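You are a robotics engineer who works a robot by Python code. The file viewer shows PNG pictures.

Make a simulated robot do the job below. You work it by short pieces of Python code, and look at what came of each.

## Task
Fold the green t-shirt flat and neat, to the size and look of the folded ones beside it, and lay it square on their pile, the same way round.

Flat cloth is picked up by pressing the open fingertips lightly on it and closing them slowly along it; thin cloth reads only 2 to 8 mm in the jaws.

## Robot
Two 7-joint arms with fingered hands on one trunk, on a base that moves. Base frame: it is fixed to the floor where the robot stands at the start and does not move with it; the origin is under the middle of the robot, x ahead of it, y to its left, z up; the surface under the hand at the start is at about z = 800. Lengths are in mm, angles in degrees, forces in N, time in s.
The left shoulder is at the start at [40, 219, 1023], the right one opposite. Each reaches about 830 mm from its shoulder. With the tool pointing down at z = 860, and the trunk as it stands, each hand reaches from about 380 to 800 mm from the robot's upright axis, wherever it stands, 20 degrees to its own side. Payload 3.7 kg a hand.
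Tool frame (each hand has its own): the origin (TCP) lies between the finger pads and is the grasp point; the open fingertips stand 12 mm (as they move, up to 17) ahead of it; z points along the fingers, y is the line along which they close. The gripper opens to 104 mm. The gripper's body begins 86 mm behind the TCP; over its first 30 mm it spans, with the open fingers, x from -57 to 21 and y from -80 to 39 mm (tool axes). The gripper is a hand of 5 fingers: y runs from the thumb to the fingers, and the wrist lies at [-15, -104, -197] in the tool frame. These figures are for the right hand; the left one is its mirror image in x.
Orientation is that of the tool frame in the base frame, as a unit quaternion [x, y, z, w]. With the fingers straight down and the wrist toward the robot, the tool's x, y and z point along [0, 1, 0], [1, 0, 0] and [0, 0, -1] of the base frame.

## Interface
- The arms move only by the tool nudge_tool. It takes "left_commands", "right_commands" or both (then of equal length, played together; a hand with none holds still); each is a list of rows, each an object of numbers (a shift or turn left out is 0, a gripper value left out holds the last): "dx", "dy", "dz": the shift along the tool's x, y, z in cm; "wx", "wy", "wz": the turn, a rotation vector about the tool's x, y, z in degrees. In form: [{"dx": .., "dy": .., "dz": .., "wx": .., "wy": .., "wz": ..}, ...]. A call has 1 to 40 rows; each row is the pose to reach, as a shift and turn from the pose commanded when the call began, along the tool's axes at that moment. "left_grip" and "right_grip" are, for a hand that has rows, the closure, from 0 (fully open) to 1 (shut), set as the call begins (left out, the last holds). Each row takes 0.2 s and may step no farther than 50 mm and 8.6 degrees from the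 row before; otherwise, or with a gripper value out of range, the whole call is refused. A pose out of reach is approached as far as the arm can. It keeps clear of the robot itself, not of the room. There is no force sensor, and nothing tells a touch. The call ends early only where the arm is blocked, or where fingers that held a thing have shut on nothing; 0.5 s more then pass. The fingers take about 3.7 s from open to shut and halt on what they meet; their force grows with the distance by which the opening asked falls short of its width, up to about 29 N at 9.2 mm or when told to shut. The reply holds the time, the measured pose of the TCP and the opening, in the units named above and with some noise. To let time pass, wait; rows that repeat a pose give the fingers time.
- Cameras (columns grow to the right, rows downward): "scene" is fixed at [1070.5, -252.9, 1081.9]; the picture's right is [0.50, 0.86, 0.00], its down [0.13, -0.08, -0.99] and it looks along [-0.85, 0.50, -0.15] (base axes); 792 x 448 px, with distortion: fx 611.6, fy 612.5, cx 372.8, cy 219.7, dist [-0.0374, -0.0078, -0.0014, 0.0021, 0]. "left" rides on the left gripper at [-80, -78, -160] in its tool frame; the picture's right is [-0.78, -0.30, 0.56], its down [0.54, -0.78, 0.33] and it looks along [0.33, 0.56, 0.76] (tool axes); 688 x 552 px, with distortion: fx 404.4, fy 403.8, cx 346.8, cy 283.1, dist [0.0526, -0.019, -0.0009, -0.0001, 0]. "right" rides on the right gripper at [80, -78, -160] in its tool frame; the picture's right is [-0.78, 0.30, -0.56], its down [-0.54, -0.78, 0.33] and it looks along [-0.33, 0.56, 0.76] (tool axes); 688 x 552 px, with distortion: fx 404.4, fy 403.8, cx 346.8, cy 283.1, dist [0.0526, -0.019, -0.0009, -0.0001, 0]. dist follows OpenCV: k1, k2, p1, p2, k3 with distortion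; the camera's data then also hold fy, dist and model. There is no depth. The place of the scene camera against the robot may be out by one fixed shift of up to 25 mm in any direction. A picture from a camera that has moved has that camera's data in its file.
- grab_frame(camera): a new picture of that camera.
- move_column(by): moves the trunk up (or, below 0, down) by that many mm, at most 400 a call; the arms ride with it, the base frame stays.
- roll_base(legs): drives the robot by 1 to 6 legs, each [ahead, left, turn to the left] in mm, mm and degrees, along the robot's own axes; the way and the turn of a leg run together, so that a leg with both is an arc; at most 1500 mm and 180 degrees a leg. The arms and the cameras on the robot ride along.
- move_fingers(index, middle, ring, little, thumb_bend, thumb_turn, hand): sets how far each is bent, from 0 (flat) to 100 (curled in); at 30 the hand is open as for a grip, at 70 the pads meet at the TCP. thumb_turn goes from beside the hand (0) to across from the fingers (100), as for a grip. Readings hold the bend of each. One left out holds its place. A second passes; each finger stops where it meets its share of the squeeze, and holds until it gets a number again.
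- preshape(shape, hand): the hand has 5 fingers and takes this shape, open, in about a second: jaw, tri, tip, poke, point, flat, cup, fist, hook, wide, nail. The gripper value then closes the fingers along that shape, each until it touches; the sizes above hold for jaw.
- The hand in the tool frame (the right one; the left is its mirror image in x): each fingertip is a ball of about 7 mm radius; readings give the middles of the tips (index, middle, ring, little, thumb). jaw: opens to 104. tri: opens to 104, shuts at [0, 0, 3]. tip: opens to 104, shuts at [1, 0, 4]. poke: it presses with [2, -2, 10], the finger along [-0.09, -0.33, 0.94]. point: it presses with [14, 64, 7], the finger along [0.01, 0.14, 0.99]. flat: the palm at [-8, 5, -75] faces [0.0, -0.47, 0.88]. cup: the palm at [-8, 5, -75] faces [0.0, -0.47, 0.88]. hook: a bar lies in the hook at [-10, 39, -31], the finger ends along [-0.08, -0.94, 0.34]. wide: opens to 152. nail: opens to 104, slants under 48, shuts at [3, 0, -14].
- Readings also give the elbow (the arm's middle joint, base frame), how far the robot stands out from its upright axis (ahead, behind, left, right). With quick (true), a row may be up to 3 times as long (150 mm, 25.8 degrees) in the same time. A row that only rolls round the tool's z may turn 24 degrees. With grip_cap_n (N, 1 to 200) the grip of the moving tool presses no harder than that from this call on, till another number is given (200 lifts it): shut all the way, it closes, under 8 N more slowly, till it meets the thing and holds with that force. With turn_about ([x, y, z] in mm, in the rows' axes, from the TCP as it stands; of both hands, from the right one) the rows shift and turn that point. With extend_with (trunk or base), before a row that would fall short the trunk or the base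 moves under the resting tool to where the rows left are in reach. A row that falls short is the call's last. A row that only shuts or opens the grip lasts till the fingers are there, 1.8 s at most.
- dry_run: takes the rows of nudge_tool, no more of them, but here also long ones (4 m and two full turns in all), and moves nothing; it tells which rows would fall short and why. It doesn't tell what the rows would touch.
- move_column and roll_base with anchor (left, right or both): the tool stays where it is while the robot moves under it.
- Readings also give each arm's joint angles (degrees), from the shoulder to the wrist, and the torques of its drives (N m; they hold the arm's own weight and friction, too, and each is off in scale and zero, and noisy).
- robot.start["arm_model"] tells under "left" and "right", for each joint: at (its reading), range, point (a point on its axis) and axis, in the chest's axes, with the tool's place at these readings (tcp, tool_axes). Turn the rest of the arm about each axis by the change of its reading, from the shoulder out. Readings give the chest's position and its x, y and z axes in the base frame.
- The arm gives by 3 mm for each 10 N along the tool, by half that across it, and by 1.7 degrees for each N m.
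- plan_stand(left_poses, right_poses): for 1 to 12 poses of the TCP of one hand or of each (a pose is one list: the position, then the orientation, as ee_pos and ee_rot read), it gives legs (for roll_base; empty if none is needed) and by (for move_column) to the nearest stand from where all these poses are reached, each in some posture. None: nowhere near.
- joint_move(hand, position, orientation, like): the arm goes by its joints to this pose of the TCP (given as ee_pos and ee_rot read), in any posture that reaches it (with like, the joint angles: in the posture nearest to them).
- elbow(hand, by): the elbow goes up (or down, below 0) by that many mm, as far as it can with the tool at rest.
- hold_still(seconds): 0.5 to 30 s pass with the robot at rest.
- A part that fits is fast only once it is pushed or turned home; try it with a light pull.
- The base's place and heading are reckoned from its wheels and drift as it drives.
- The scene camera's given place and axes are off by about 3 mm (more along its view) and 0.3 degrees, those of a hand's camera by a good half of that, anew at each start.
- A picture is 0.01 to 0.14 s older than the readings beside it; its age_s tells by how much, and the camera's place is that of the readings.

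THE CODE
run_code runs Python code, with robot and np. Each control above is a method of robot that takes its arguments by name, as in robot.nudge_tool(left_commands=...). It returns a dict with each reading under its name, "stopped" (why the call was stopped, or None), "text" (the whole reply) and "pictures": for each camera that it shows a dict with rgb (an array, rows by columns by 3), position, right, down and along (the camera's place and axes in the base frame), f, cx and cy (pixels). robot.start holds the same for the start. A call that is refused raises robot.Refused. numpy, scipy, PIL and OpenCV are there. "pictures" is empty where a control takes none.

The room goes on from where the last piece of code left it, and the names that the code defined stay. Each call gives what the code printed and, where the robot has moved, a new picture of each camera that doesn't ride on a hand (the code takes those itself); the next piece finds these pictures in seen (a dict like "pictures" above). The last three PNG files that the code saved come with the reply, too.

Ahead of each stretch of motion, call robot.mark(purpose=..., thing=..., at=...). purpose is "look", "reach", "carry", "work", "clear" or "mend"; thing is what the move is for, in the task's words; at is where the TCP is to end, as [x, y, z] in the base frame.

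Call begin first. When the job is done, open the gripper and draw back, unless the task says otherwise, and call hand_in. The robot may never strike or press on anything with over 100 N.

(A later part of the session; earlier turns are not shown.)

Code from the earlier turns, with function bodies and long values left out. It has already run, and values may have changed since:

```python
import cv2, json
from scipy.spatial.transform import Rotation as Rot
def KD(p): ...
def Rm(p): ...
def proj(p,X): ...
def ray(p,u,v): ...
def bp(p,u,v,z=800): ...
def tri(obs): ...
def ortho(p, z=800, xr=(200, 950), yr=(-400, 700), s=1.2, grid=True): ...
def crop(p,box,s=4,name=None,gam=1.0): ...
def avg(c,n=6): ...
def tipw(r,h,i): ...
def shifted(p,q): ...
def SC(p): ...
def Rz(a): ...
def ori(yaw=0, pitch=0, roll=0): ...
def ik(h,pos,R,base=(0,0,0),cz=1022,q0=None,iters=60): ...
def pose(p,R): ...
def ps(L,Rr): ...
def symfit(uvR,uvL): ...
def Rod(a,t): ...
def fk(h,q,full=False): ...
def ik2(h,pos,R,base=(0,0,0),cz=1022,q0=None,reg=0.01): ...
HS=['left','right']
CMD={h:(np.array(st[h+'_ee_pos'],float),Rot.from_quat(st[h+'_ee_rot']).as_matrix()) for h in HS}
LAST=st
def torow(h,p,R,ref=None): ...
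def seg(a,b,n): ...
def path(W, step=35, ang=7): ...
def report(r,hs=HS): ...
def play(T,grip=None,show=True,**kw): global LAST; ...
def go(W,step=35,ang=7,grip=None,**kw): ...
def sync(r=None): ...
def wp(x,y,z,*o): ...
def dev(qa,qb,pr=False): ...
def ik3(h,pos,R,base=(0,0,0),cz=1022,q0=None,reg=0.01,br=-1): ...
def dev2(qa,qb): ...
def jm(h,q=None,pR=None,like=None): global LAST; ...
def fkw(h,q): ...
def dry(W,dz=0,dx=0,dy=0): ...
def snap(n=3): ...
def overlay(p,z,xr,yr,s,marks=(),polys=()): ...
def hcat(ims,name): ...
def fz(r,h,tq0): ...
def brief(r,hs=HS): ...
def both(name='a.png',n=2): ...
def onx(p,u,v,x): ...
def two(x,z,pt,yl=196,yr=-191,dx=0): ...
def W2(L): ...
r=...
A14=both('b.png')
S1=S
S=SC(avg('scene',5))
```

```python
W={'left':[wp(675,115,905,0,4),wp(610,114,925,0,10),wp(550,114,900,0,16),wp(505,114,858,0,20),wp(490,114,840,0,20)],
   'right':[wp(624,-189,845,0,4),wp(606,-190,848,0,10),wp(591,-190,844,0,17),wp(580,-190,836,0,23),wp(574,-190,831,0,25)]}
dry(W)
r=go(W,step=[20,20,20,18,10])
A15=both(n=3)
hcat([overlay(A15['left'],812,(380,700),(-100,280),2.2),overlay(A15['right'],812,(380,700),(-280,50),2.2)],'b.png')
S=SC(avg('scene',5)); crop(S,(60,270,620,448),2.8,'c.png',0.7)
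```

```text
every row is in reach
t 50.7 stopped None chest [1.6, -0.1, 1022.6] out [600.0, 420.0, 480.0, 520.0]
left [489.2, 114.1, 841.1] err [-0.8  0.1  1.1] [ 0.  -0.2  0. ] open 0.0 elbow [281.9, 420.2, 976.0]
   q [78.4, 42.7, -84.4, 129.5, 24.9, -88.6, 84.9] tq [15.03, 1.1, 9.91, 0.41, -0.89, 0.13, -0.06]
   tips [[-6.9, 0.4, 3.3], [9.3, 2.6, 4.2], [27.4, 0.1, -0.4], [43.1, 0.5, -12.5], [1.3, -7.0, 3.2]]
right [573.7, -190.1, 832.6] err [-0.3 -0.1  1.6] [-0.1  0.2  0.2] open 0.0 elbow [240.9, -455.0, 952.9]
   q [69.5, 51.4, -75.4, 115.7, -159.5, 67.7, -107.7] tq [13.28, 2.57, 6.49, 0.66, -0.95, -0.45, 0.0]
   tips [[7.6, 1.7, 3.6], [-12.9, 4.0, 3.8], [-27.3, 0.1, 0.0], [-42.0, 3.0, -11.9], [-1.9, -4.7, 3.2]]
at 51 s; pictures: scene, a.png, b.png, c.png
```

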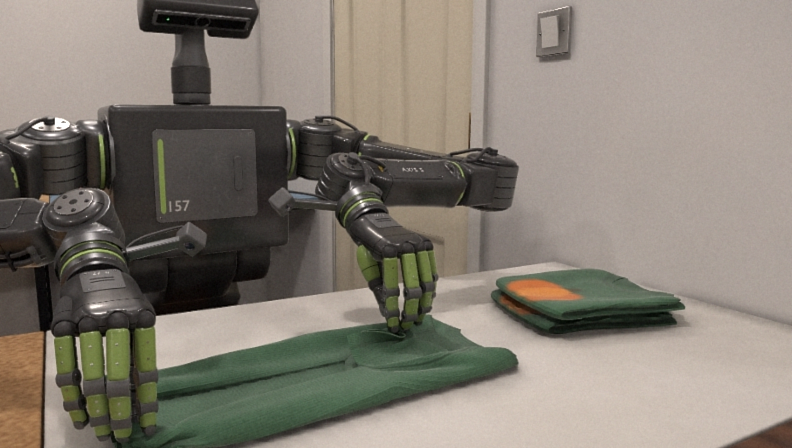

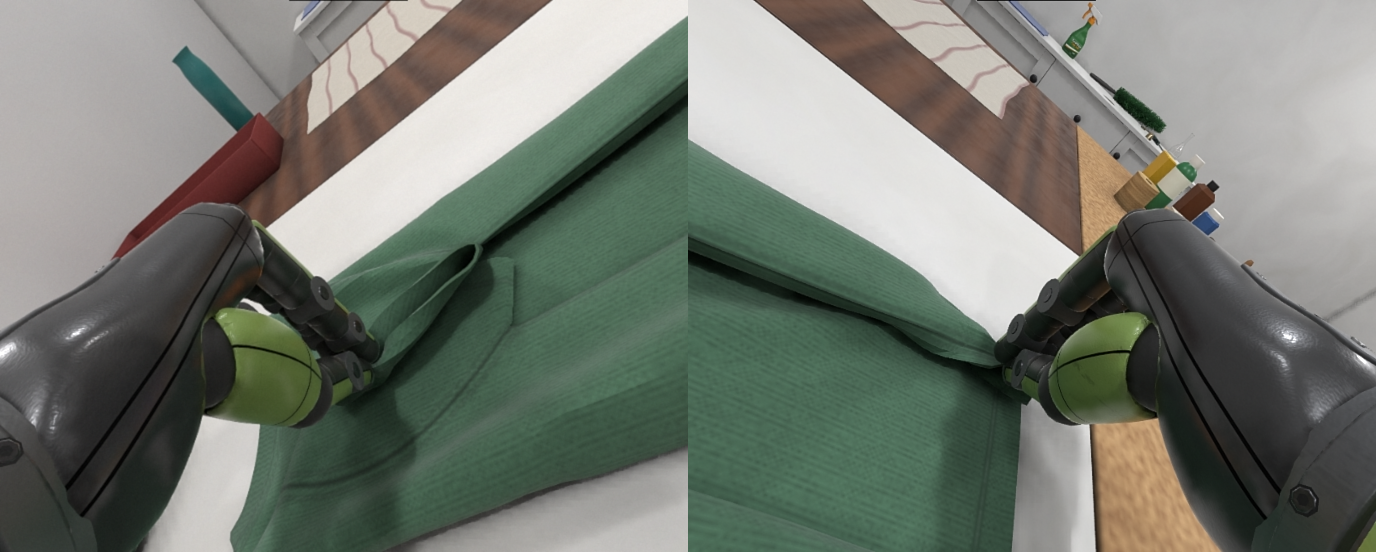

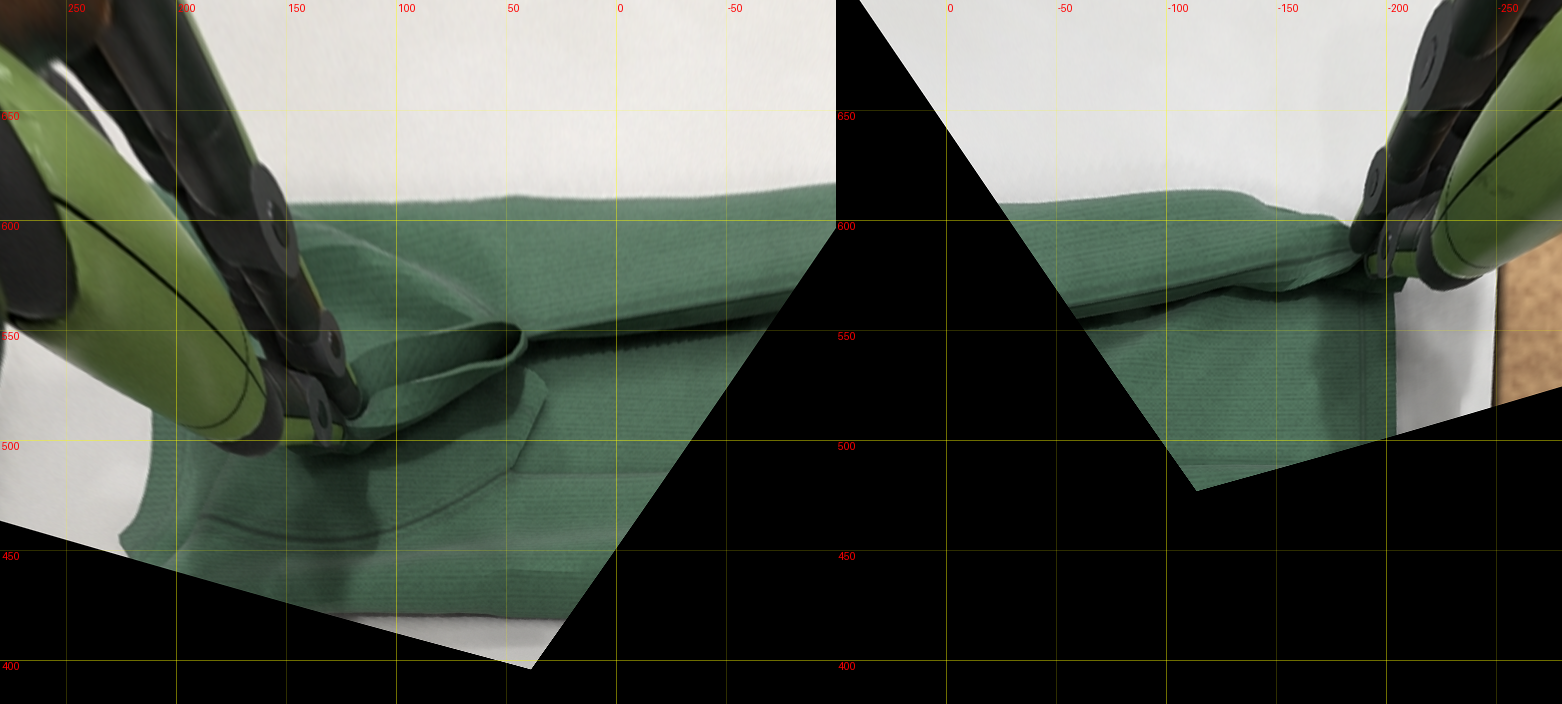

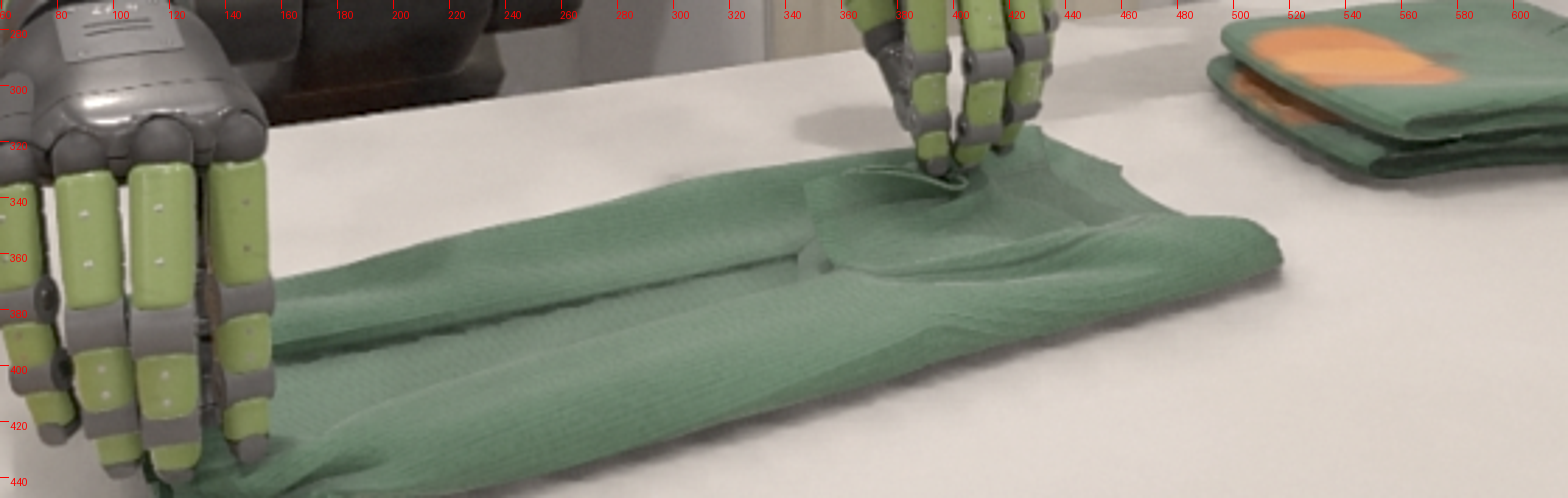

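```python
def gmask(p):
    a=cv2.GaussianBlur(p['rgb'].astype(np.float32),(0,0),0.6); return (a[...,1]-0.5*(a[...,0]+a[...,2]))/(a.sum(-1)/3+8)
def edge_x(p,y,z,x0,x1,th=0.09):
    xs=np.linspace(x0,x1,int(abs(x1-x0)*2)+1); uv=proj(p,np.stack([xs,np.full_like(xs,y),np.full_like(xs,z)],-1)).astype(np.float32)
    g=cv2.remap(gmask(p),uv[None,:,0],uv[None,:,1],cv2.INTER_LINEAR,borderValue=-1)[0]
    i=np.argmax(g>th); return xs[i] if g[i]>th and i>0 and g[i-1]>-0.5 else np.nan
for y in [200,150,100,50,0,-50,-100,-130,-160]:
    print(y,'scene z806/810',edge_x(S,y,806,680,560),edge_x(S,y,810,680,560),'hand z815/822',[edge_x(A15[h],y,z,680,560) for h in HS for z in (815,822)],'near',edge_x(A15['left'],y,808,390,480),edge_x(S,y,818,340,480))
```

```text
200 scene z806/810 594.5 600.0 hand z815/822 [nan, np.float64(678.5), nan, nan] near nan nan
150 scene z806/810 598.5 606.0 hand z815/822 [np.float64(596.5), nan, nan, nan] near 427.5 413.0
100 scene z806/810 598.5 605.5 hand z815/822 [np.float64(602.5), np.float64(591.0), nan, nan] near 423.5 425.0
50 scene z806/810 597.5 604.5 hand z815/822 [np.float64(605.0), np.float64(593.5), nan, nan] near 421.5 419.0
0 scene z806/810 600.0 607.0 hand z815/822 [np.float64(604.0), np.float64(592.5), nan, nan] near nan 424.0
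-50 scene z806/810 600.5 607.5 hand z815/822 [np.float64(606.0), np.float64(594.5), np.float64(604.0), np.float64(594.5)] near nan 429.5
-100 scene z806/810 603.5 610.5 hand z815/822 [np.float64(611.0), np.float64(600.0), np.float64(608.5), np.float64(599.5)] near nan 435.5
-130 scene z806/810 600.0 606.5 hand z815/822 [nan, nan, np.float64(608.5), np.float64(599.0)] near nan 441.5
-160 scene z806/810 585.0 593.0 hand z815/822 [nan, nan, np.float64(599.0), np.float64(590.0)] near nan nan
at 51 s; pictures: none, as the robot has not moved
```

```python
r=go({'left':[wp(484,114,831,0,20)],'right':[wp(565,-190,826,0,25)]},step=6,show=False)
robot.mark(purpose='clear',thing='green t-shirt, second fold',at=[470,130,940])
T=path({'left':[wp(483,114,832,0,20),wp(481,114,834,0,19),wp(478,114,837,0,18),wp(473,114,841,0,17),wp(455,114,856,0,13),wp(448,120,890,0,6),wp(455,130,950,0,0)],
        'right':[wp(564,-190,827,0,25),wp(562,-190,830,0,24),wp(558,-190,833,0,22),wp(552,-190,836,0,20),wp(530,-190,850,0,14),wp(505,-188,890,0,6),wp(470,-180,950,0,0)]},step=[5,5,6,8,10,18,26])
r=play(T,grip=0.6)
A16=both(n=3)
hcat([overlay(A16['left'],812,(380,700),(-60,280),2.3),overlay(A16['right'],812,(380,700),(-280,60),2.3)],'b.png')
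S=SC(avg('scene',5)); crop(S,(60,270,620,448),2.8,'c.png',0.7)
```

```text
t 55.9 stopped None chest [1.5, -0.3, 1021.3] out [530.0, 420.0, 480.0, 520.0]
left [453.7, 130.3, 950.1] err [-1.3  0.3  0.1] [ 0.1 -0.2 -0. ] open 42.3 elbow [290.0, 413.9, 1045.9]
   q [93.7, 41.2, -68.0, 120.1, 67.7, -100.8, 71.8] tq [15.16, 1.14, 9.05, -0.85, -0.79, 0.28, -0.08]
   tips [[-6.0, 27.9, 3.7], [11.3, 27.9, 4.2], [27.0, 28.2, 0.3], [43.2, 31.2, -11.8], [0.2, -29.3, 2.6]]
right [469.1, -179.7, 950.4] err [-0.9  0.3  0.4] [-0.1  0.1  0. ] open 41.6 elbow [264.1, -445.1, 1032.9]
   q [90.7, 48.5, -64.6, 118.2, -112.0, 98.0, -117.2] tq [12.64, 0.6, 5.78, -1.26, -0.78, -0.66, 0.06]
   tips [[6.4, 28.1, 4.0], [-11.0, 28.2, 4.3], [-27.3, 29.1, 0.9], [-42.7, 30.2, -12.2], [-0.5, -29.4, 3.2]]
at 56 s; pictures: scene, a.png, b.png, c.png
```

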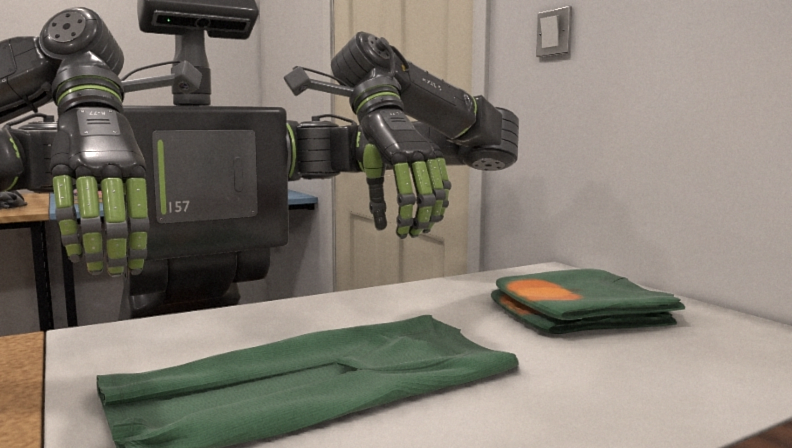

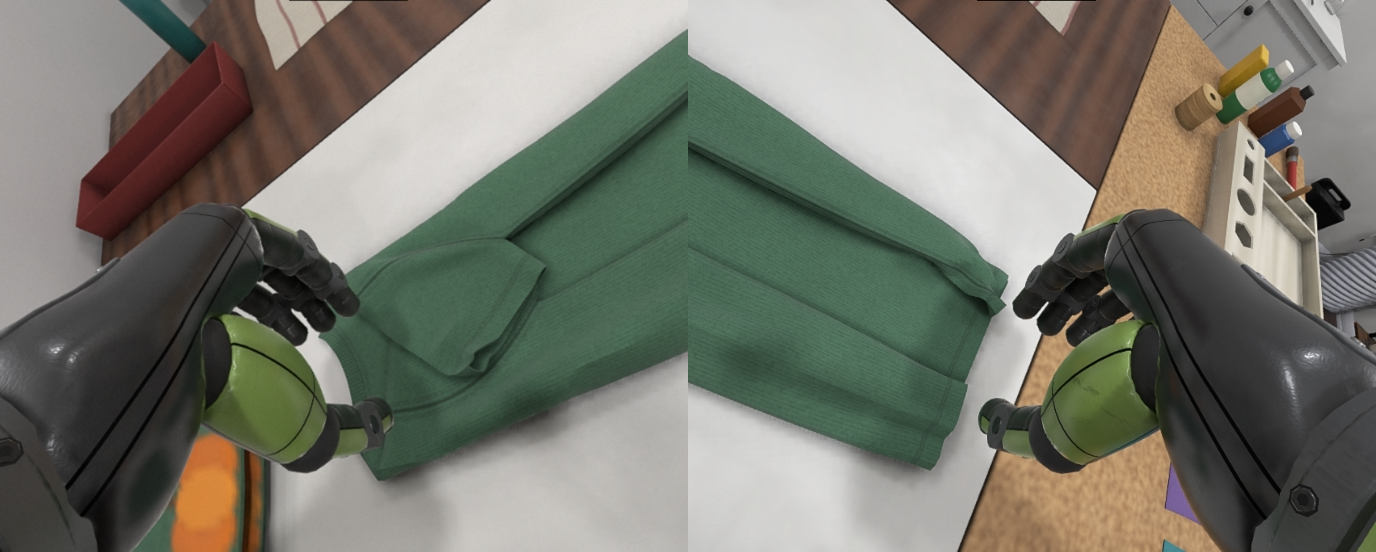

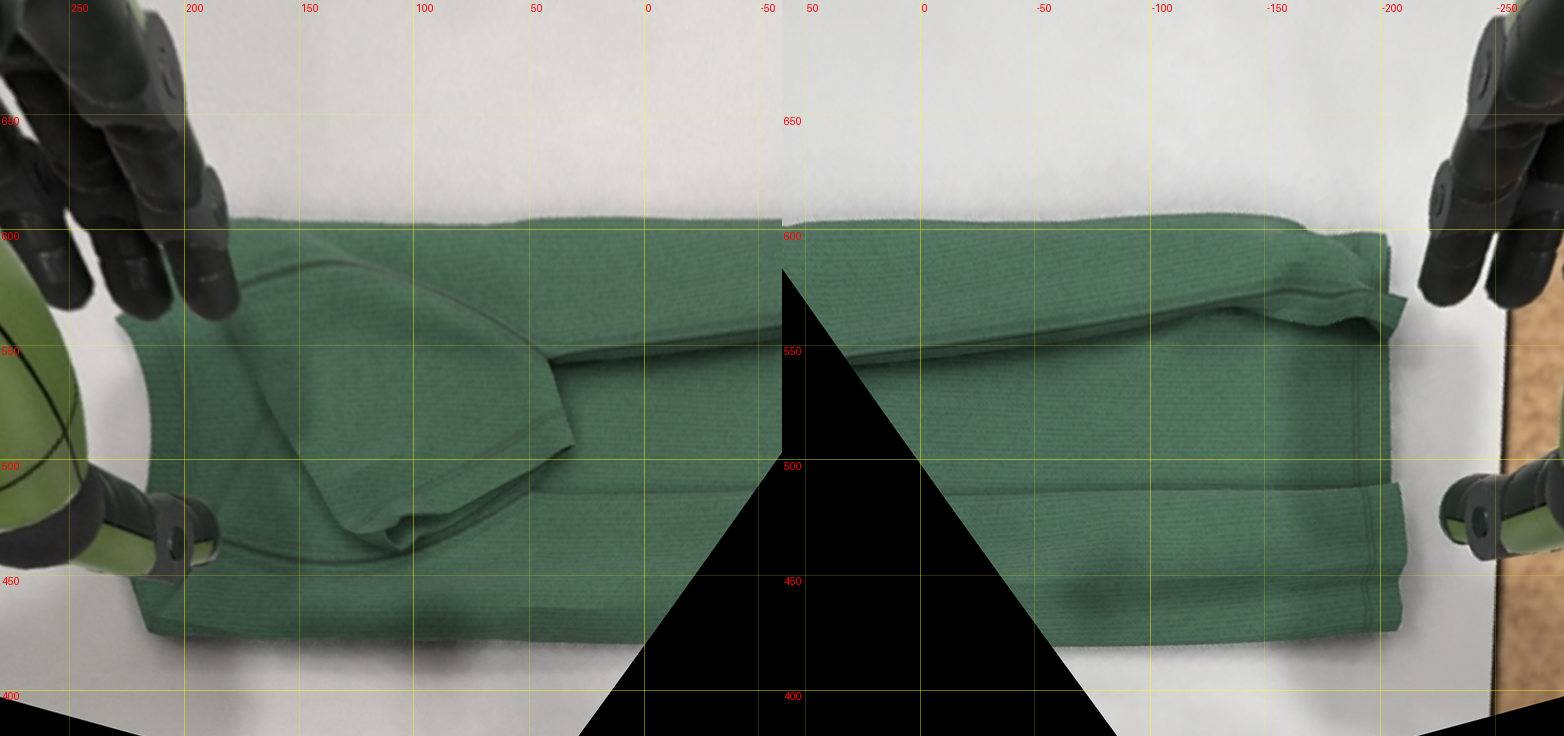

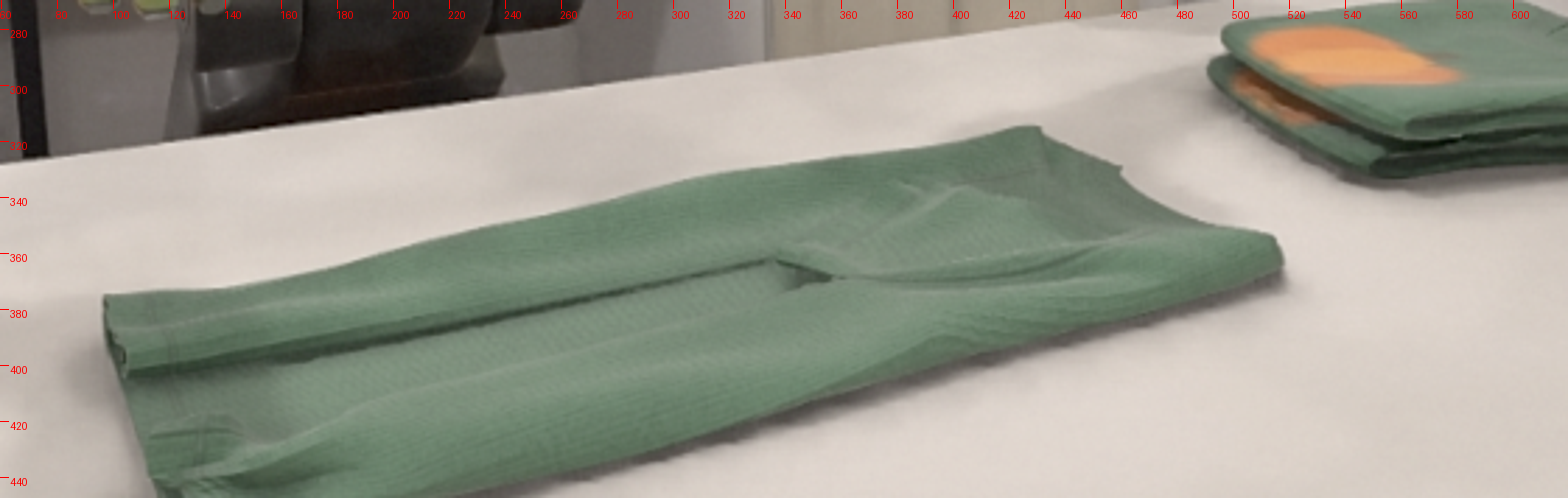

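```python
crop(A16['right'],(180,180,360,400),5,'a.png',0.7)
crop(S,(90,360,230,448),9,'b.png',0.65)
crop(A16['left'],(310,200,580,490),4,'c.png',0.7)
```

```text
at 56 s; pictures: a.png, b.png, c.png
```

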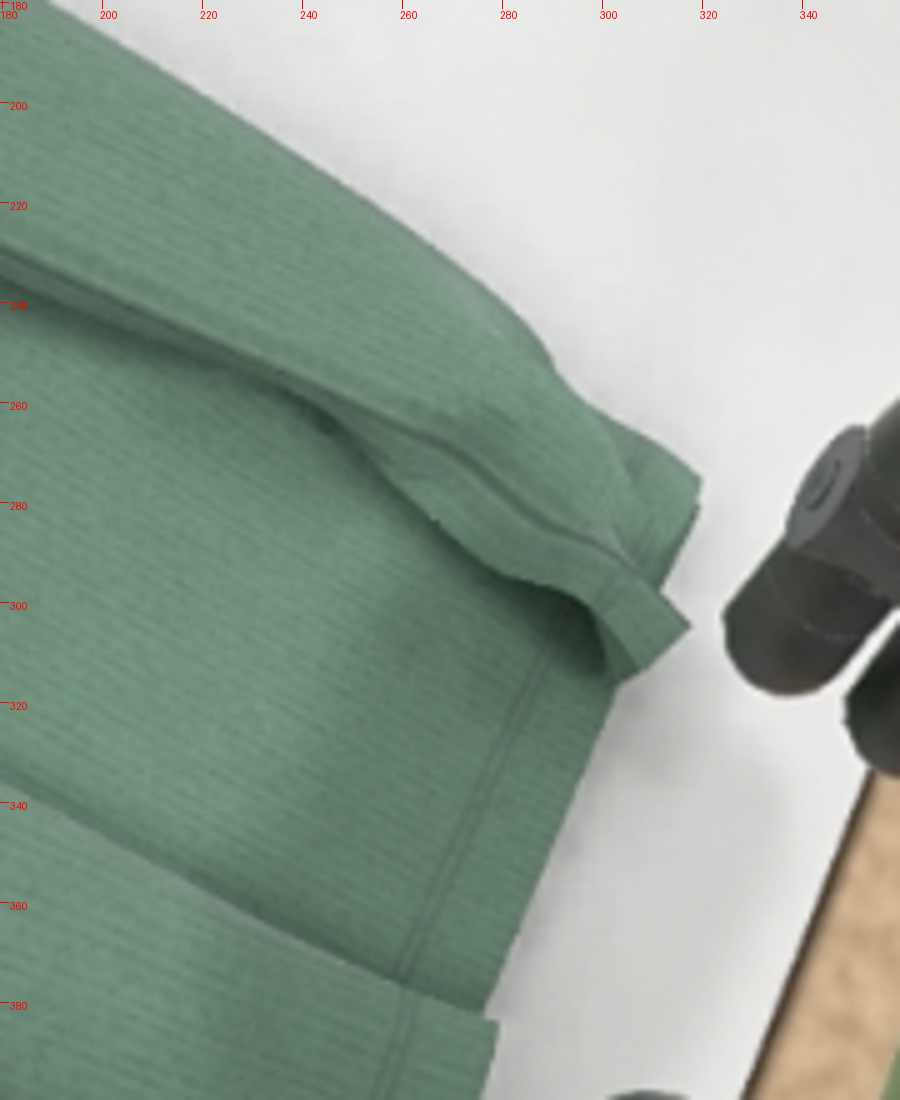

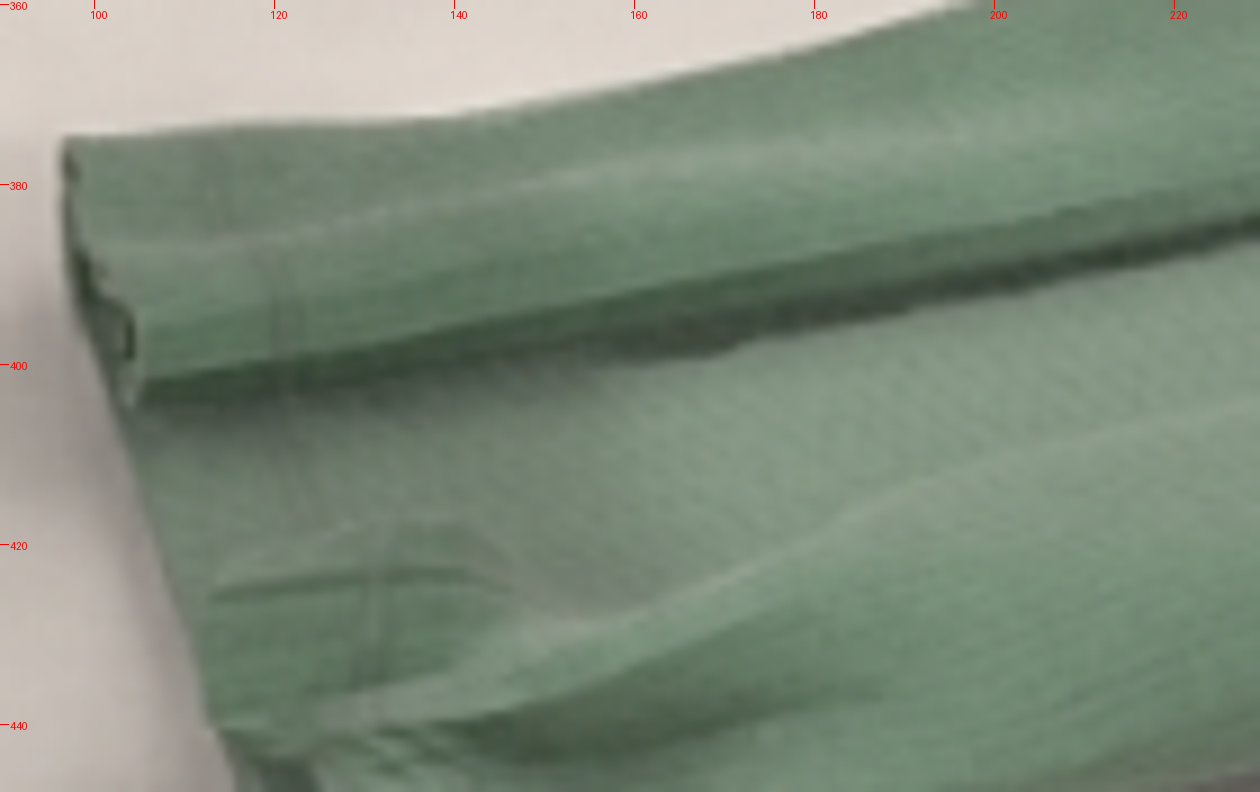

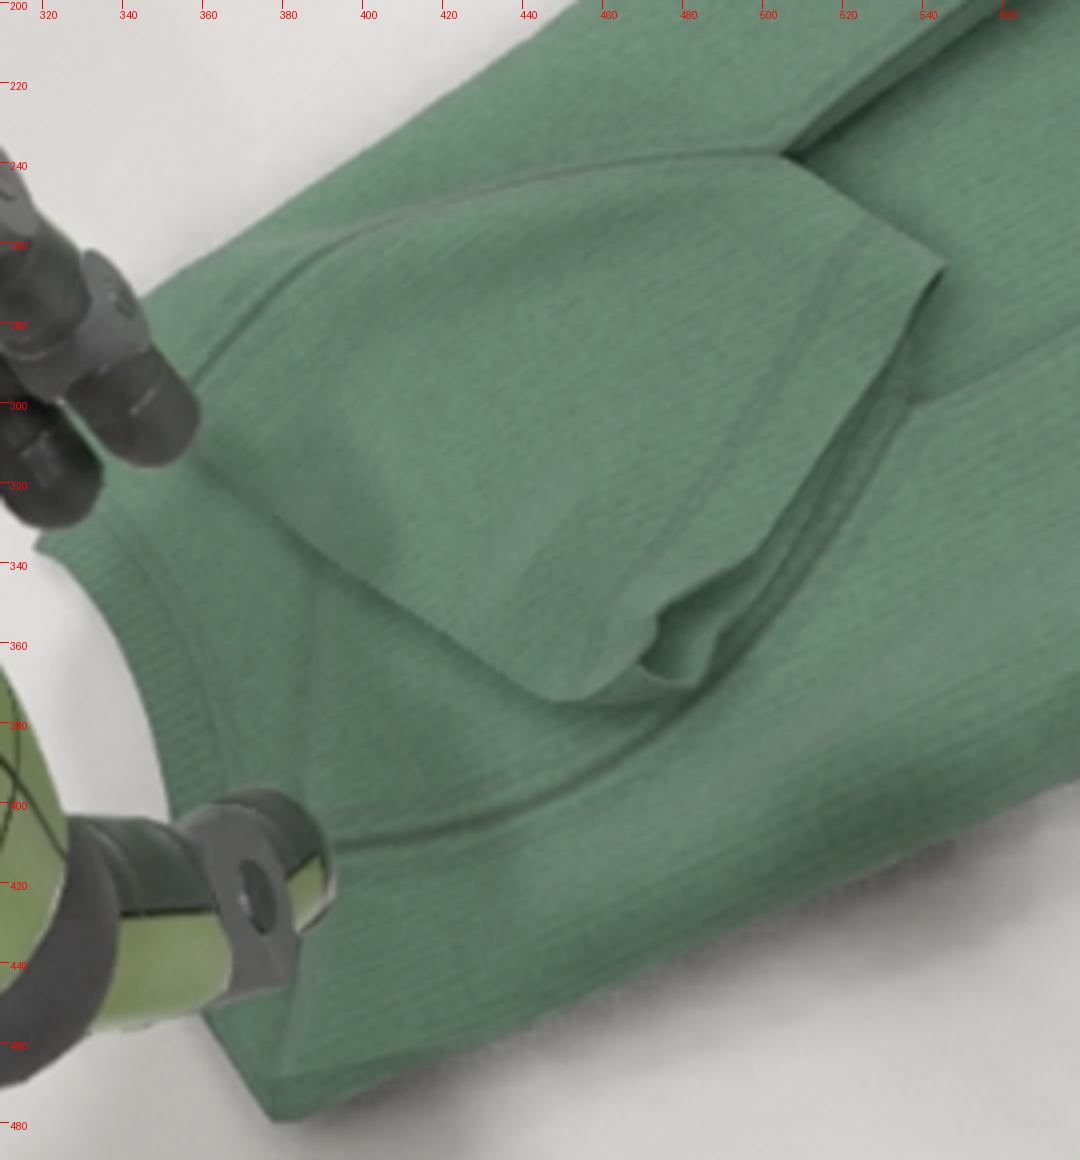

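```python
qr=np.array(LAST['right_joint angles']); ql=np.array(LAST['left_joint angles'])
for cz in [950,1022,1120]:
  print('cz',cz)
  for p in [(450,-190,815),(450,0,1000),(450,205,835)]:
    for pt in [0,-20]:
        print(' ',p,pt,[(yaw,round(ik3('right',p,ori(yaw,pt),cz=cz,q0=qr,br=1)[1])) for yaw in (40,50,60,70,80,90)])
for p in [(572,-190,815),(572,0,1000),(572,205,835)]:
    print('L',p,[(yaw,round(ik3('left',p,ori(yaw,0),q0=ql)[1])) for yaw in (-60,-75,-90)])
for p in [(450,-190,815),(450,0,1000),(450,205,835)]:
    for yaw in (80,90):
        q,e,_=ik3('right',p,ori(yaw,0)); print('other branch',p,yaw,q.round(),round(e))
```

```text
cz 950
  (450, -190, 815) 0 [(40, 0), (50, 19), (60, 48), (70, 73), (80, 97), (90, 120)]
  (450, -190, 815) -20 [(40, 0), (50, 17), (60, 44), (70, 71), (80, 95), (90, 113)]
  (450, 0, 1000) 0 [(40, 0), (50, 0), (60, 0), (70, 27), (80, 57), (90, 86)]
  (450, 0, 1000) -20 [(40, 0), (50, 0), (60, 12), (70, 39), (80, 66), (90, 93)]
  (450, 205, 835) 0 [(40, 0), (50, 0), (60, 0), (70, 3), (80, 31), (90, 58)]
  (450, 205, 835) -20 [(40, 0), (50, 1), (60, 5), (70, 28), (80, 52), (90, 76)]
cz 1022
  (450, -190, 815) 0 [(40, 0), (50, 13), (60, 36), (70, 59), (80, 82), (90, 104)]
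  (450, -190, 815) -20 [(40, 0), (50, 15), (60, 39), (70, 60), (80, 78), (90, 95)]
  (450, 0, 1000) 0 [(40, 0), (50, 0), (60, 0), (70, 24), (80, 54), (90, 84)]
  (450, 0, 1000) -20 [(40, 0), (50, 0), (60, 3), (70, 31), (80, 59), (90, 87)]
  (450, 205, 835) 0 [(40, 0), (50, 0), (60, 0), (70, 0), (80, 26), (90, 52)]
  (450, 205, 835) -20 [(40, 0), (50, 0), (60, 1), (70, 23), (80, 46), (90, 69)]
cz 1120
  (450, -190, 815) 0 [(40, 0), (50, 0), (60, 22), (70, 43), (80, 64), (90, 85)]
  (450, -190, 815) -20 [(40, 0), (50, 8), (60, 26), (70, 43), (80, 59), (90, 76)]
  (450, 0, 1000) 0 [(40, 0), (50, 0), (60, 0), (70, 20), (80, 48), (90, 76)]
  (450, 0, 1000) -20 [(40, 0), (50, 0), (60, 0), (70, 25), (80, 52), (90, 79)]
  (450, 205, 835) 0 [(40, 0), (50, 0), (60, 0), (70, 0), (80, 21), (90, 44)]
  (450, 205, 835) -20 [(40, 0), (50, 0), (60, 0), (70, 21), (80, 42), (90, 62)]
L (572, -190, 815) [(-60, 0), (-75, 0), (-90, 12)]
L (572, 0, 1000) [(-60, 0), (-75, 0), (-90, 0)]
L (572, 205, 835) [(-60, 0), (-75, 0), (-90, 0)]
other branch (450, -190, 815) 80 [ 64.  55. -57. 103. 101. -74. -39.] 0
other branch (450, -190, 815) 90 [ 63.  52. -54.  98. 103. -81. -49.] 0
other branch (450, 0, 1000) 80 [ 89.  22. -55.  91.  96. -88.  -9.] 0
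other branch (450, 0, 1000) 90 [ 88.  19. -52.  86. 100. -92. -20.] 0
other branch (450, 205, 835) 80 [ 79.  -5. -73.  73.  77. -67.  -6.] 0
other branch (450, 205, 835) 90 [ 77.  -7. -69.  67.  82. -71. -21.] 0
at 56 s; pictures: none, as the robot has not moved
```

```python
def ori2(yaw,pitch=0,roll=0):
    # roll about the closing line first, then pitch about the horizontal cross axis
    return ori(yaw,pitch,roll)
print(ori(90,0,-35).round(2))
for p in [(450,-190,815),(450,0,1000),(450,205,835)]:
    for roll in [-15,-25,-35,-45,25]:
        print(' ',p,roll,[(yaw,round(ik3('right',p,ori(yaw,0,roll),q0=qr,br=1)[1])) for yaw in (50,60,70,80,90)])
```

```text
[[-0.82  0.    0.57]
 [ 0.    1.   -0.  ]
 [-0.57  0.   -0.82]]
  (450, -190, 815) -15 [(50, 0), (60, 5), (70, 28), (80, 50), (90, 73)]
  (450, -190, 815) -25 [(50, 0), (60, 0), (70, 7), (80, 30), (90, 53)]
  (450, -190, 815) -35 [(50, 0), (60, 0), (70, 0), (80, 12), (90, 34)]
  (450, -190, 815) -45 [(50, 0), (60, 0), (70, 0), (80, 0), (90, 15)]
  (450, -190, 815) 25 [(50, 48), (60, 75), (70, 103), (80, 130), (90, 155)]
  (450, 0, 1000) -15 [(50, 0), (60, 0), (70, 13), (80, 42), (90, 68)]
  (450, 0, 1000) -25 [(50, 0), (60, 0), (70, 2), (80, 26), (90, 46)]
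  (450, 0, 1000) -35 [(50, 0), (60, 0), (70, 0), (80, 6), (90, 21)]
  (450, 0, 1000) -45 [(50, 0), (60, 0), (70, 0), (80, 0), (90, 0)]
  (450, 0, 1000) 25 [(50, 0), (60, 0), (70, 23), (80, 50), (90, 77)]
  (450, 205, 835) -15 [(50, 0), (60, 0), (70, 0), (80, 0), (90, 22)]
  (450, 205, 835) -25 [(50, 0), (60, 0), (70, 0), (80, 0), (90, 0)]
  (450, 205, 835) -35 [(50, 0), (60, 0), (70, 0), (80, 0), (90, 0)]
  (450, 205, 835) -45 [(50, 10), (60, 0), (70, 0), (80, 0), (90, 0)]
  (450, 205, 835) 25 [(50, 0), (60, 0), (70, 29), (80, 59), (90, 88)]
at 56 s; pictures: none, as the robot has not moved
```

```python
def tips_at(pR,h,op=42):
    c=op/2+7.3; sx=1 if h=='right' else -1
    T=np.array([[6*sx,c,4],[-11*sx,c,4],[-27*sx,c+1,0.3],[-43*sx,c+3,-12],[0,-c,3]])
    return (pR[0]+T@pR[1].T).round(1)
print(ori(-85,0,10).round(2))
for ry,rr in [(72,-35),(76,-38),(80,-42),(70,-30)]:
    W={'left':[wp(530,-60,930,-55,0,5),wp(580,-203,860,-84,-2,8),wp(580,-203,813,-84,-2,8),wp(580,-130,950,-86,0,8),wp(580,0,1000,-88,10,8),wp(580,130,940,-90,20,8),wp(580,195,835,-90,25,8),wp(580,225,880,-90,15,8)],
       'right':[wp(450,-200,910,45,2,rr*.6),wp(443,-205,860,ry,6,rr),wp(443,-205,815,ry,6,rr),wp(443,-130,950,ry,0,rr),wp(443,0,1000,ry+3,-3,rr),wp(443,130,940,ry+6,-10,rr),wp(443,195,838,ry+8,-15,rr),wp(443,225,880,ry+8,-10,rr)]}
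    print(ry,rr); dry(W)
print(tips_at(wp(443,-205,815,74,6,-36),'right'),tips_at(wp(580,-203,813,-84,-2,8),'left'))
```

```text
[[ 0.98  0.09  0.17]
 [ 0.09 -1.    0.02]
 [ 0.17  0.   -0.98]]
72 -35
right hand would fall short: row 2 (row 2: joint 3, 7 at its end (1 is at the shoulder); short by 4.0 mm and 2.0 degrees; the last pose is in reach with the trunk moved b
76 -38
right hand would fall short: row 2 (row 2: joint 3, 7 at its end (1 is at the shoulder); short by 8.0 mm and 6.0 degrees; another posture of the arm reaches the last pose
80 -42
right hand would fall short: row 2 (row 2: joint 3, 7 at its end (1 is at the shoulder); short by 10.0 mm and 8.0 degrees; another posture of the arm reaches the last pos
70 -30
right hand would fall short: row 2, 4 (row 2: joint 3, 7 at its end (1 is at the shoulder); short by 10.0 mm and 6.0 degrees; the last pose is in reach with the trunk mov
[[ 448.5 -176.6  811.2]
 [ 461.5 -181.4  821.2]
 [ 471.7 -184.6  833.6]
 [ 477.2 -186.2  853.1]
 [ 437.  -232.3  809.6]] [[ 577.6 -231.5  807.2]
 [ 594.3 -229.8  809.6]
 [ 609.7 -229.4  815.4]
 [ 624.  -230.5  829.8]
 [ 577.4 -174.7  811. ]]
at 56 s; pictures: scene
```

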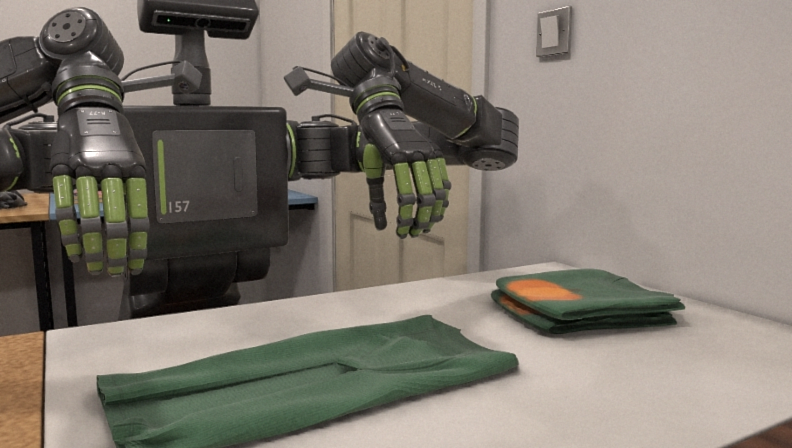

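```python
W={'left':[wp(530,-50,930,-50,0,4),wp(577,-185,875,-80,-2,7),wp(580,-203,850,-85,-2,7)],
   'right':[wp(450,-200,905,38,3,-24),wp(443,-205,866,62,6,-35),wp(443,-205,850,68,7,-37)]}
Wt={'left':W['left']+[wp(580,-203,812,-85,-2,7),wp(580,-150,920,-86,0,7)],'right':W['right']+[wp(443,-205,816,68,7,-37),wp(443,-150,920,68,0,-37)]}
dry(Wt)
robot.mark(purpose='reach',thing='green t-shirt, hem corners',at=[580,-203,812])
r=go(W,step=[32,28,14],ang=6,grip=0.6)
A17=both(n=3)
hcat([overlay(A17['left'],812,(400,660),(-280,-80),3,[tipw(LAST,'left',i) for i in [0,1,2,4]]),overlay(A17['right'],812,(400,660),(-280,-80),3,[tipw(LAST,'right',i) for i in [0,1,2,4]])],'b.png')
```

```text
left hand would fall short: row 3, 4 (row 3: joint 2 at its end (1 is at the shoulder); short by 7.0 mm and 1.0 degrees; another posture of the arm reaches the last pose;
t 60.6 stopped None chest [1.7, -2.5, 1024.6] out [630.0, 410.0, 290.0, 590.0]
left [578.3, -199.8, 855.0] err [-1.7  3.2  5. ] [-0.1 -0.2  1.1] open 42.3 elbow [324.1, 77.1, 1044.1]
   q [93.7, -22.9, -90.8, 18.5, 114.0, -62.8, -49.7] tq [20.41, 1.69, 4.95, -0.42, 0.21, 0.54, -0.06]
   tips [[-6.0, 27.9, 3.7], [11.3, 27.9, 4.2], [27.0, 28.2, 0.3], [43.2, 31.2, -11.8], [0.2, -29.3, 2.6]]
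right [441.8, -205.1, 851.7] err [-1.2 -0.1  1.7] [ 0.1 -0.1 -0.2] open 41.6 elbow [136.9, -519.8, 1058.0]
   q [114.6, 74.3, -121.9, 137.1, -135.5, 35.4, -171.1] tq [9.12, -3.27, 6.1, -0.27, -0.49, -0.7, 0.15]
   tips [[6.4, 28.1, 4.0], [-11.0, 28.2, 4.3], [-27.3, 29.1, 0.9], [-42.7, 30.2, -12.2], [-0.5, -29.4, 3.2]]
at 61 s; pictures: scene, a.png, b.png
```

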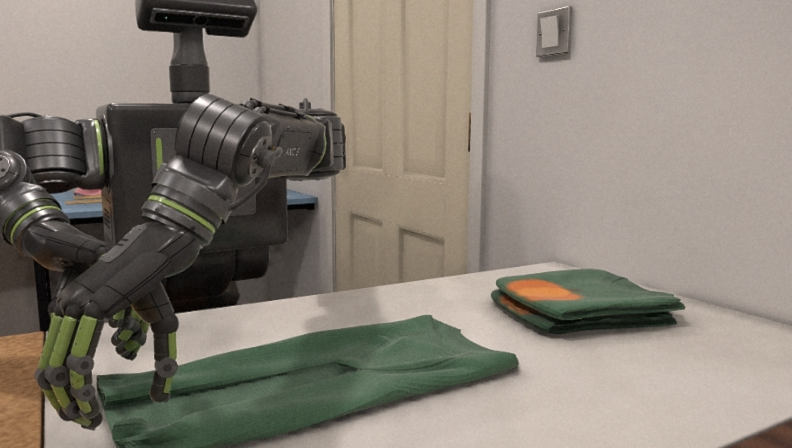

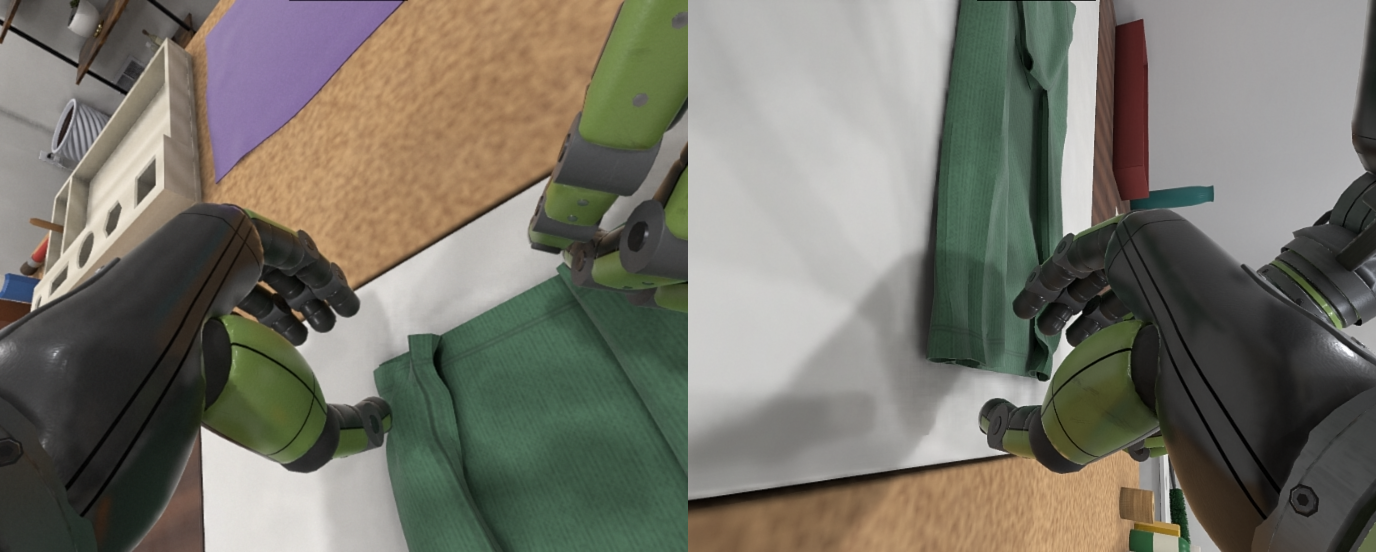

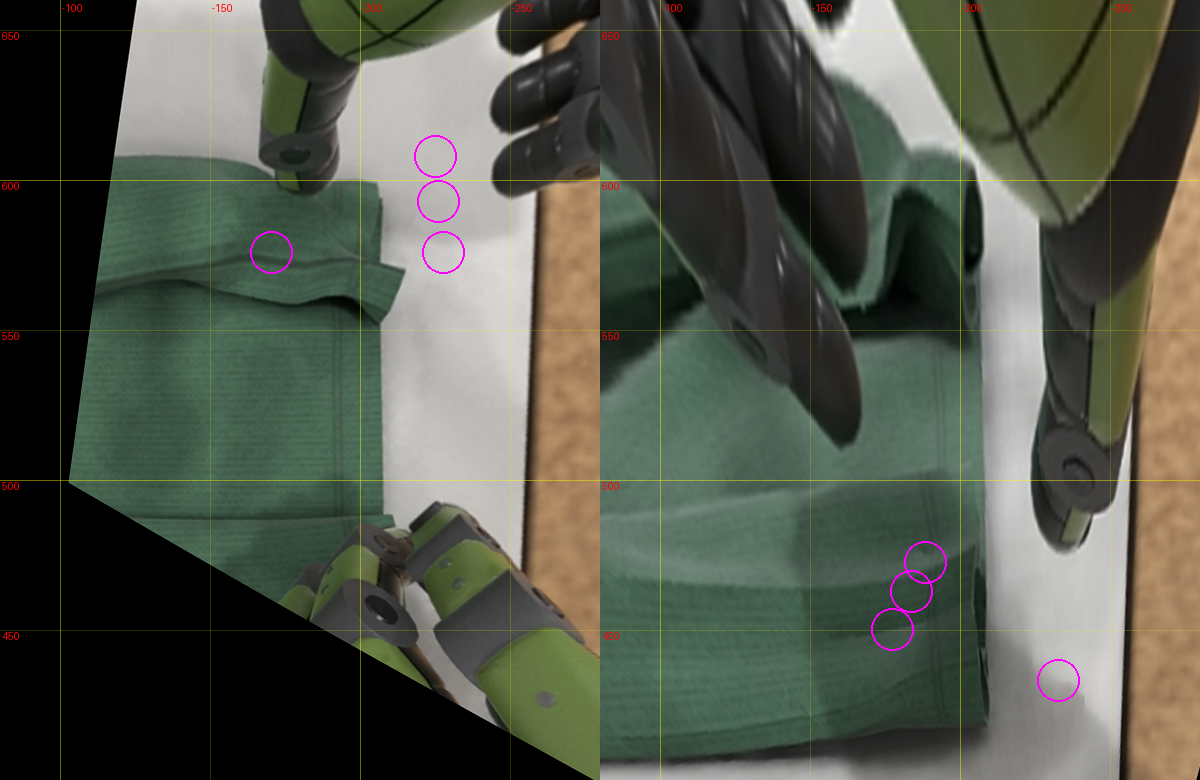

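```python
W={'left':[wp(580,-205,832,-76,-2,10),wp(580,-205,812,-76,-2,10)],'right':[wp(443,-205,833,66,7,-37),wp(443,-205,815,66,7,-37)]}
dry(W)
r=go({h:W[h][:1] for h in HS},step=10,ang=4)
TQ0={h:np.array(r[h+'_joint torques']) for h in HS}
print([tipw(r,h,i).round(1) for h in HS for i in (0,1,4)])
A18=both()
```

```text
every row is in reach
t 62.7 stopped None chest [1.6, -2.3, 1022.7] out [640.0, 420.0, 280.0, 590.0]
left [577.5, -200.6, 838.2] err [-2.5  4.4  6.2] [-0.1  0.   0.9] open 42.3 elbow [339.0, 112.1, 1043.1]
   q [94.2, -16.1, -96.0, 36.8, 104.7, -53.0, -28.2] tq [20.91, 1.81, 6.9, -0.43, -0.07, 0.64, 0.02]
   tips [[-6.0, 27.9, 3.7], [11.3, 27.9, 4.2], [27.0, 28.2, 0.3], [43.2, 31.2, -11.8], [0.2, -29.3, 2.6]]
right [442.2, -204.8, 834.4] err [-0.8  0.2  1.4] [-0.   0.1  0.2] open 41.6 elbow [144.0, -518.0, 1050.9]
   q [110.6, 73.3, -121.2, 137.2, -142.0, 36.6, -165.7] tq [8.66, -2.2, 5.97, -0.17, -0.55, -0.71, 0.01]
   tips [[6.4, 28.1, 4.0], [-11.0, 28.2, 4.3], [-27.3, 29.1, 0.9], [-42.7, 30.2, -12.2], [-0.5, -29.4, 3.2]]
[array([ 579.6, -228.7,  832.6]), array([ 596.1, -224.4,  835.1]), array([ 570.6, -172.1,  836.7]), array([ 451.3, -177.4,  830.8]), array([ 463.8, -184.1,  841. ]), array([ 432.7, -232.2,  828.6])]
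at 63 s; pictures: scene, a.png
```

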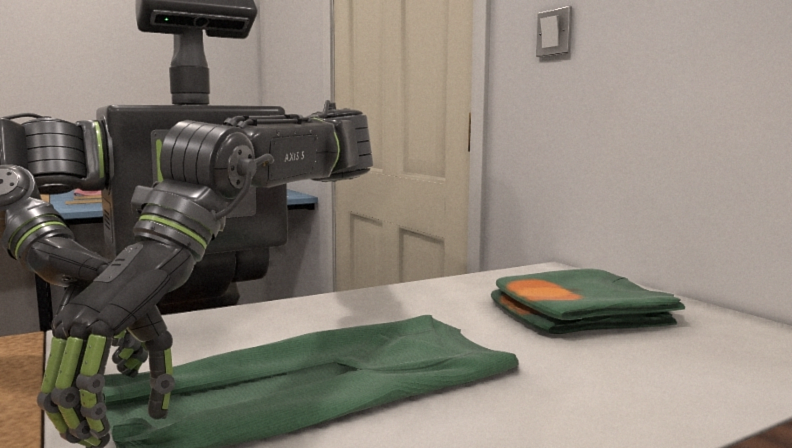

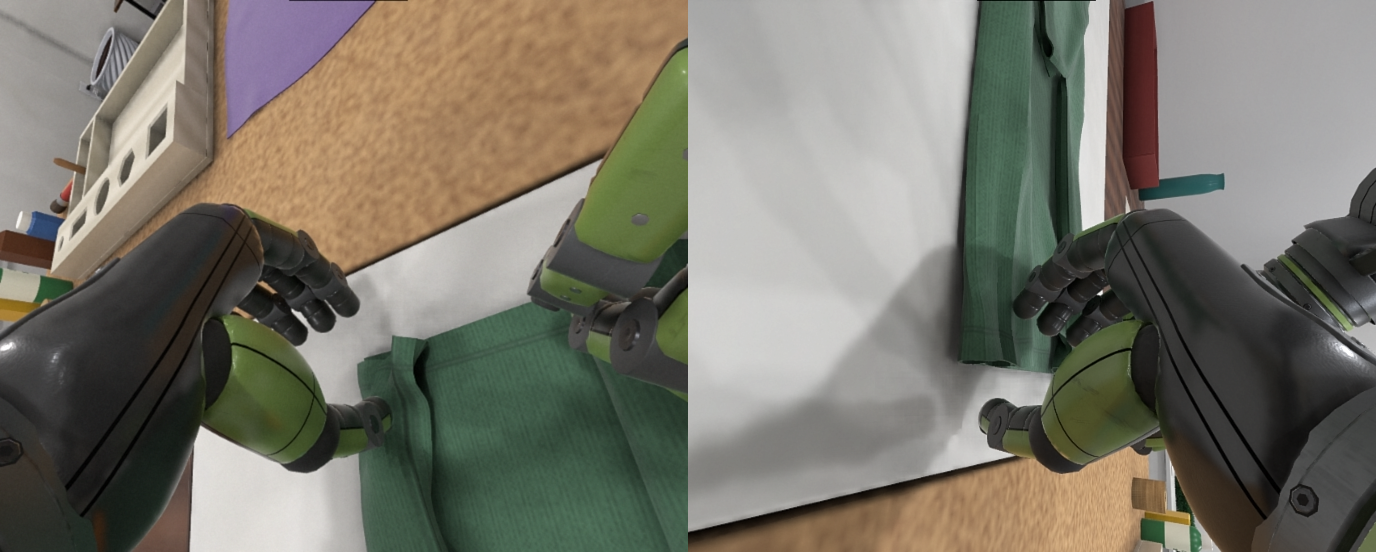

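```python
def resync(h,r=None):
    r=r or LAST; CMD[h]=(np.array(r[h+'_ee_pos'],float)-np.array([-0.6,0,1.0]),Rot.from_quat(r[h+'_ee_rot']).as_matrix())
resync('left')
W={'left':[wp(583,-205,822,-76,-2,10),wp(583,-205,814,-76,-2,10)],'right':[wp(443,-205,824,66,7,-37),wp(443,-205,817,66,7,-37)]}
dry(W)
r=go(W,step=[7,4],show=False); brief(r)
print([tipw(r,h,i).round(1) for h in HS for i in (0,1,4)])
A19=both()
```

```text
every row is in reach
left cmd z 814.0 pos [582.2, -204.6, 815.9] open 42.3 tq [19.37, 1.02, 5.92, -0.59, 0.01, 0.45, -0.06] F [ 0.8 -1.4 -3.5] tipz [3.7, 4.2, 0.3, -11.8, 2.6]
right cmd z 817.0 pos [442.0, -204.5, 818.9] open 41.6 tq [7.86, -1.32, 4.73, 0.01, -0.42, -0.51, 0.03] F [-3.1 -2.5 -0.6] tipz [4.0, 4.3, 0.9, -12.2, 3.2]
[array([ 583.9, -232.8,  810.2]), array([ 600.5, -228.7,  812.8]), array([ 575.7, -176. ,  814.4]), array([ 451.1, -177.1,  815.4]), array([ 463.5, -183.8,  825.5]), array([ 432.5, -231.9,  813. ])]
at 64 s; pictures: scene, a.png
```

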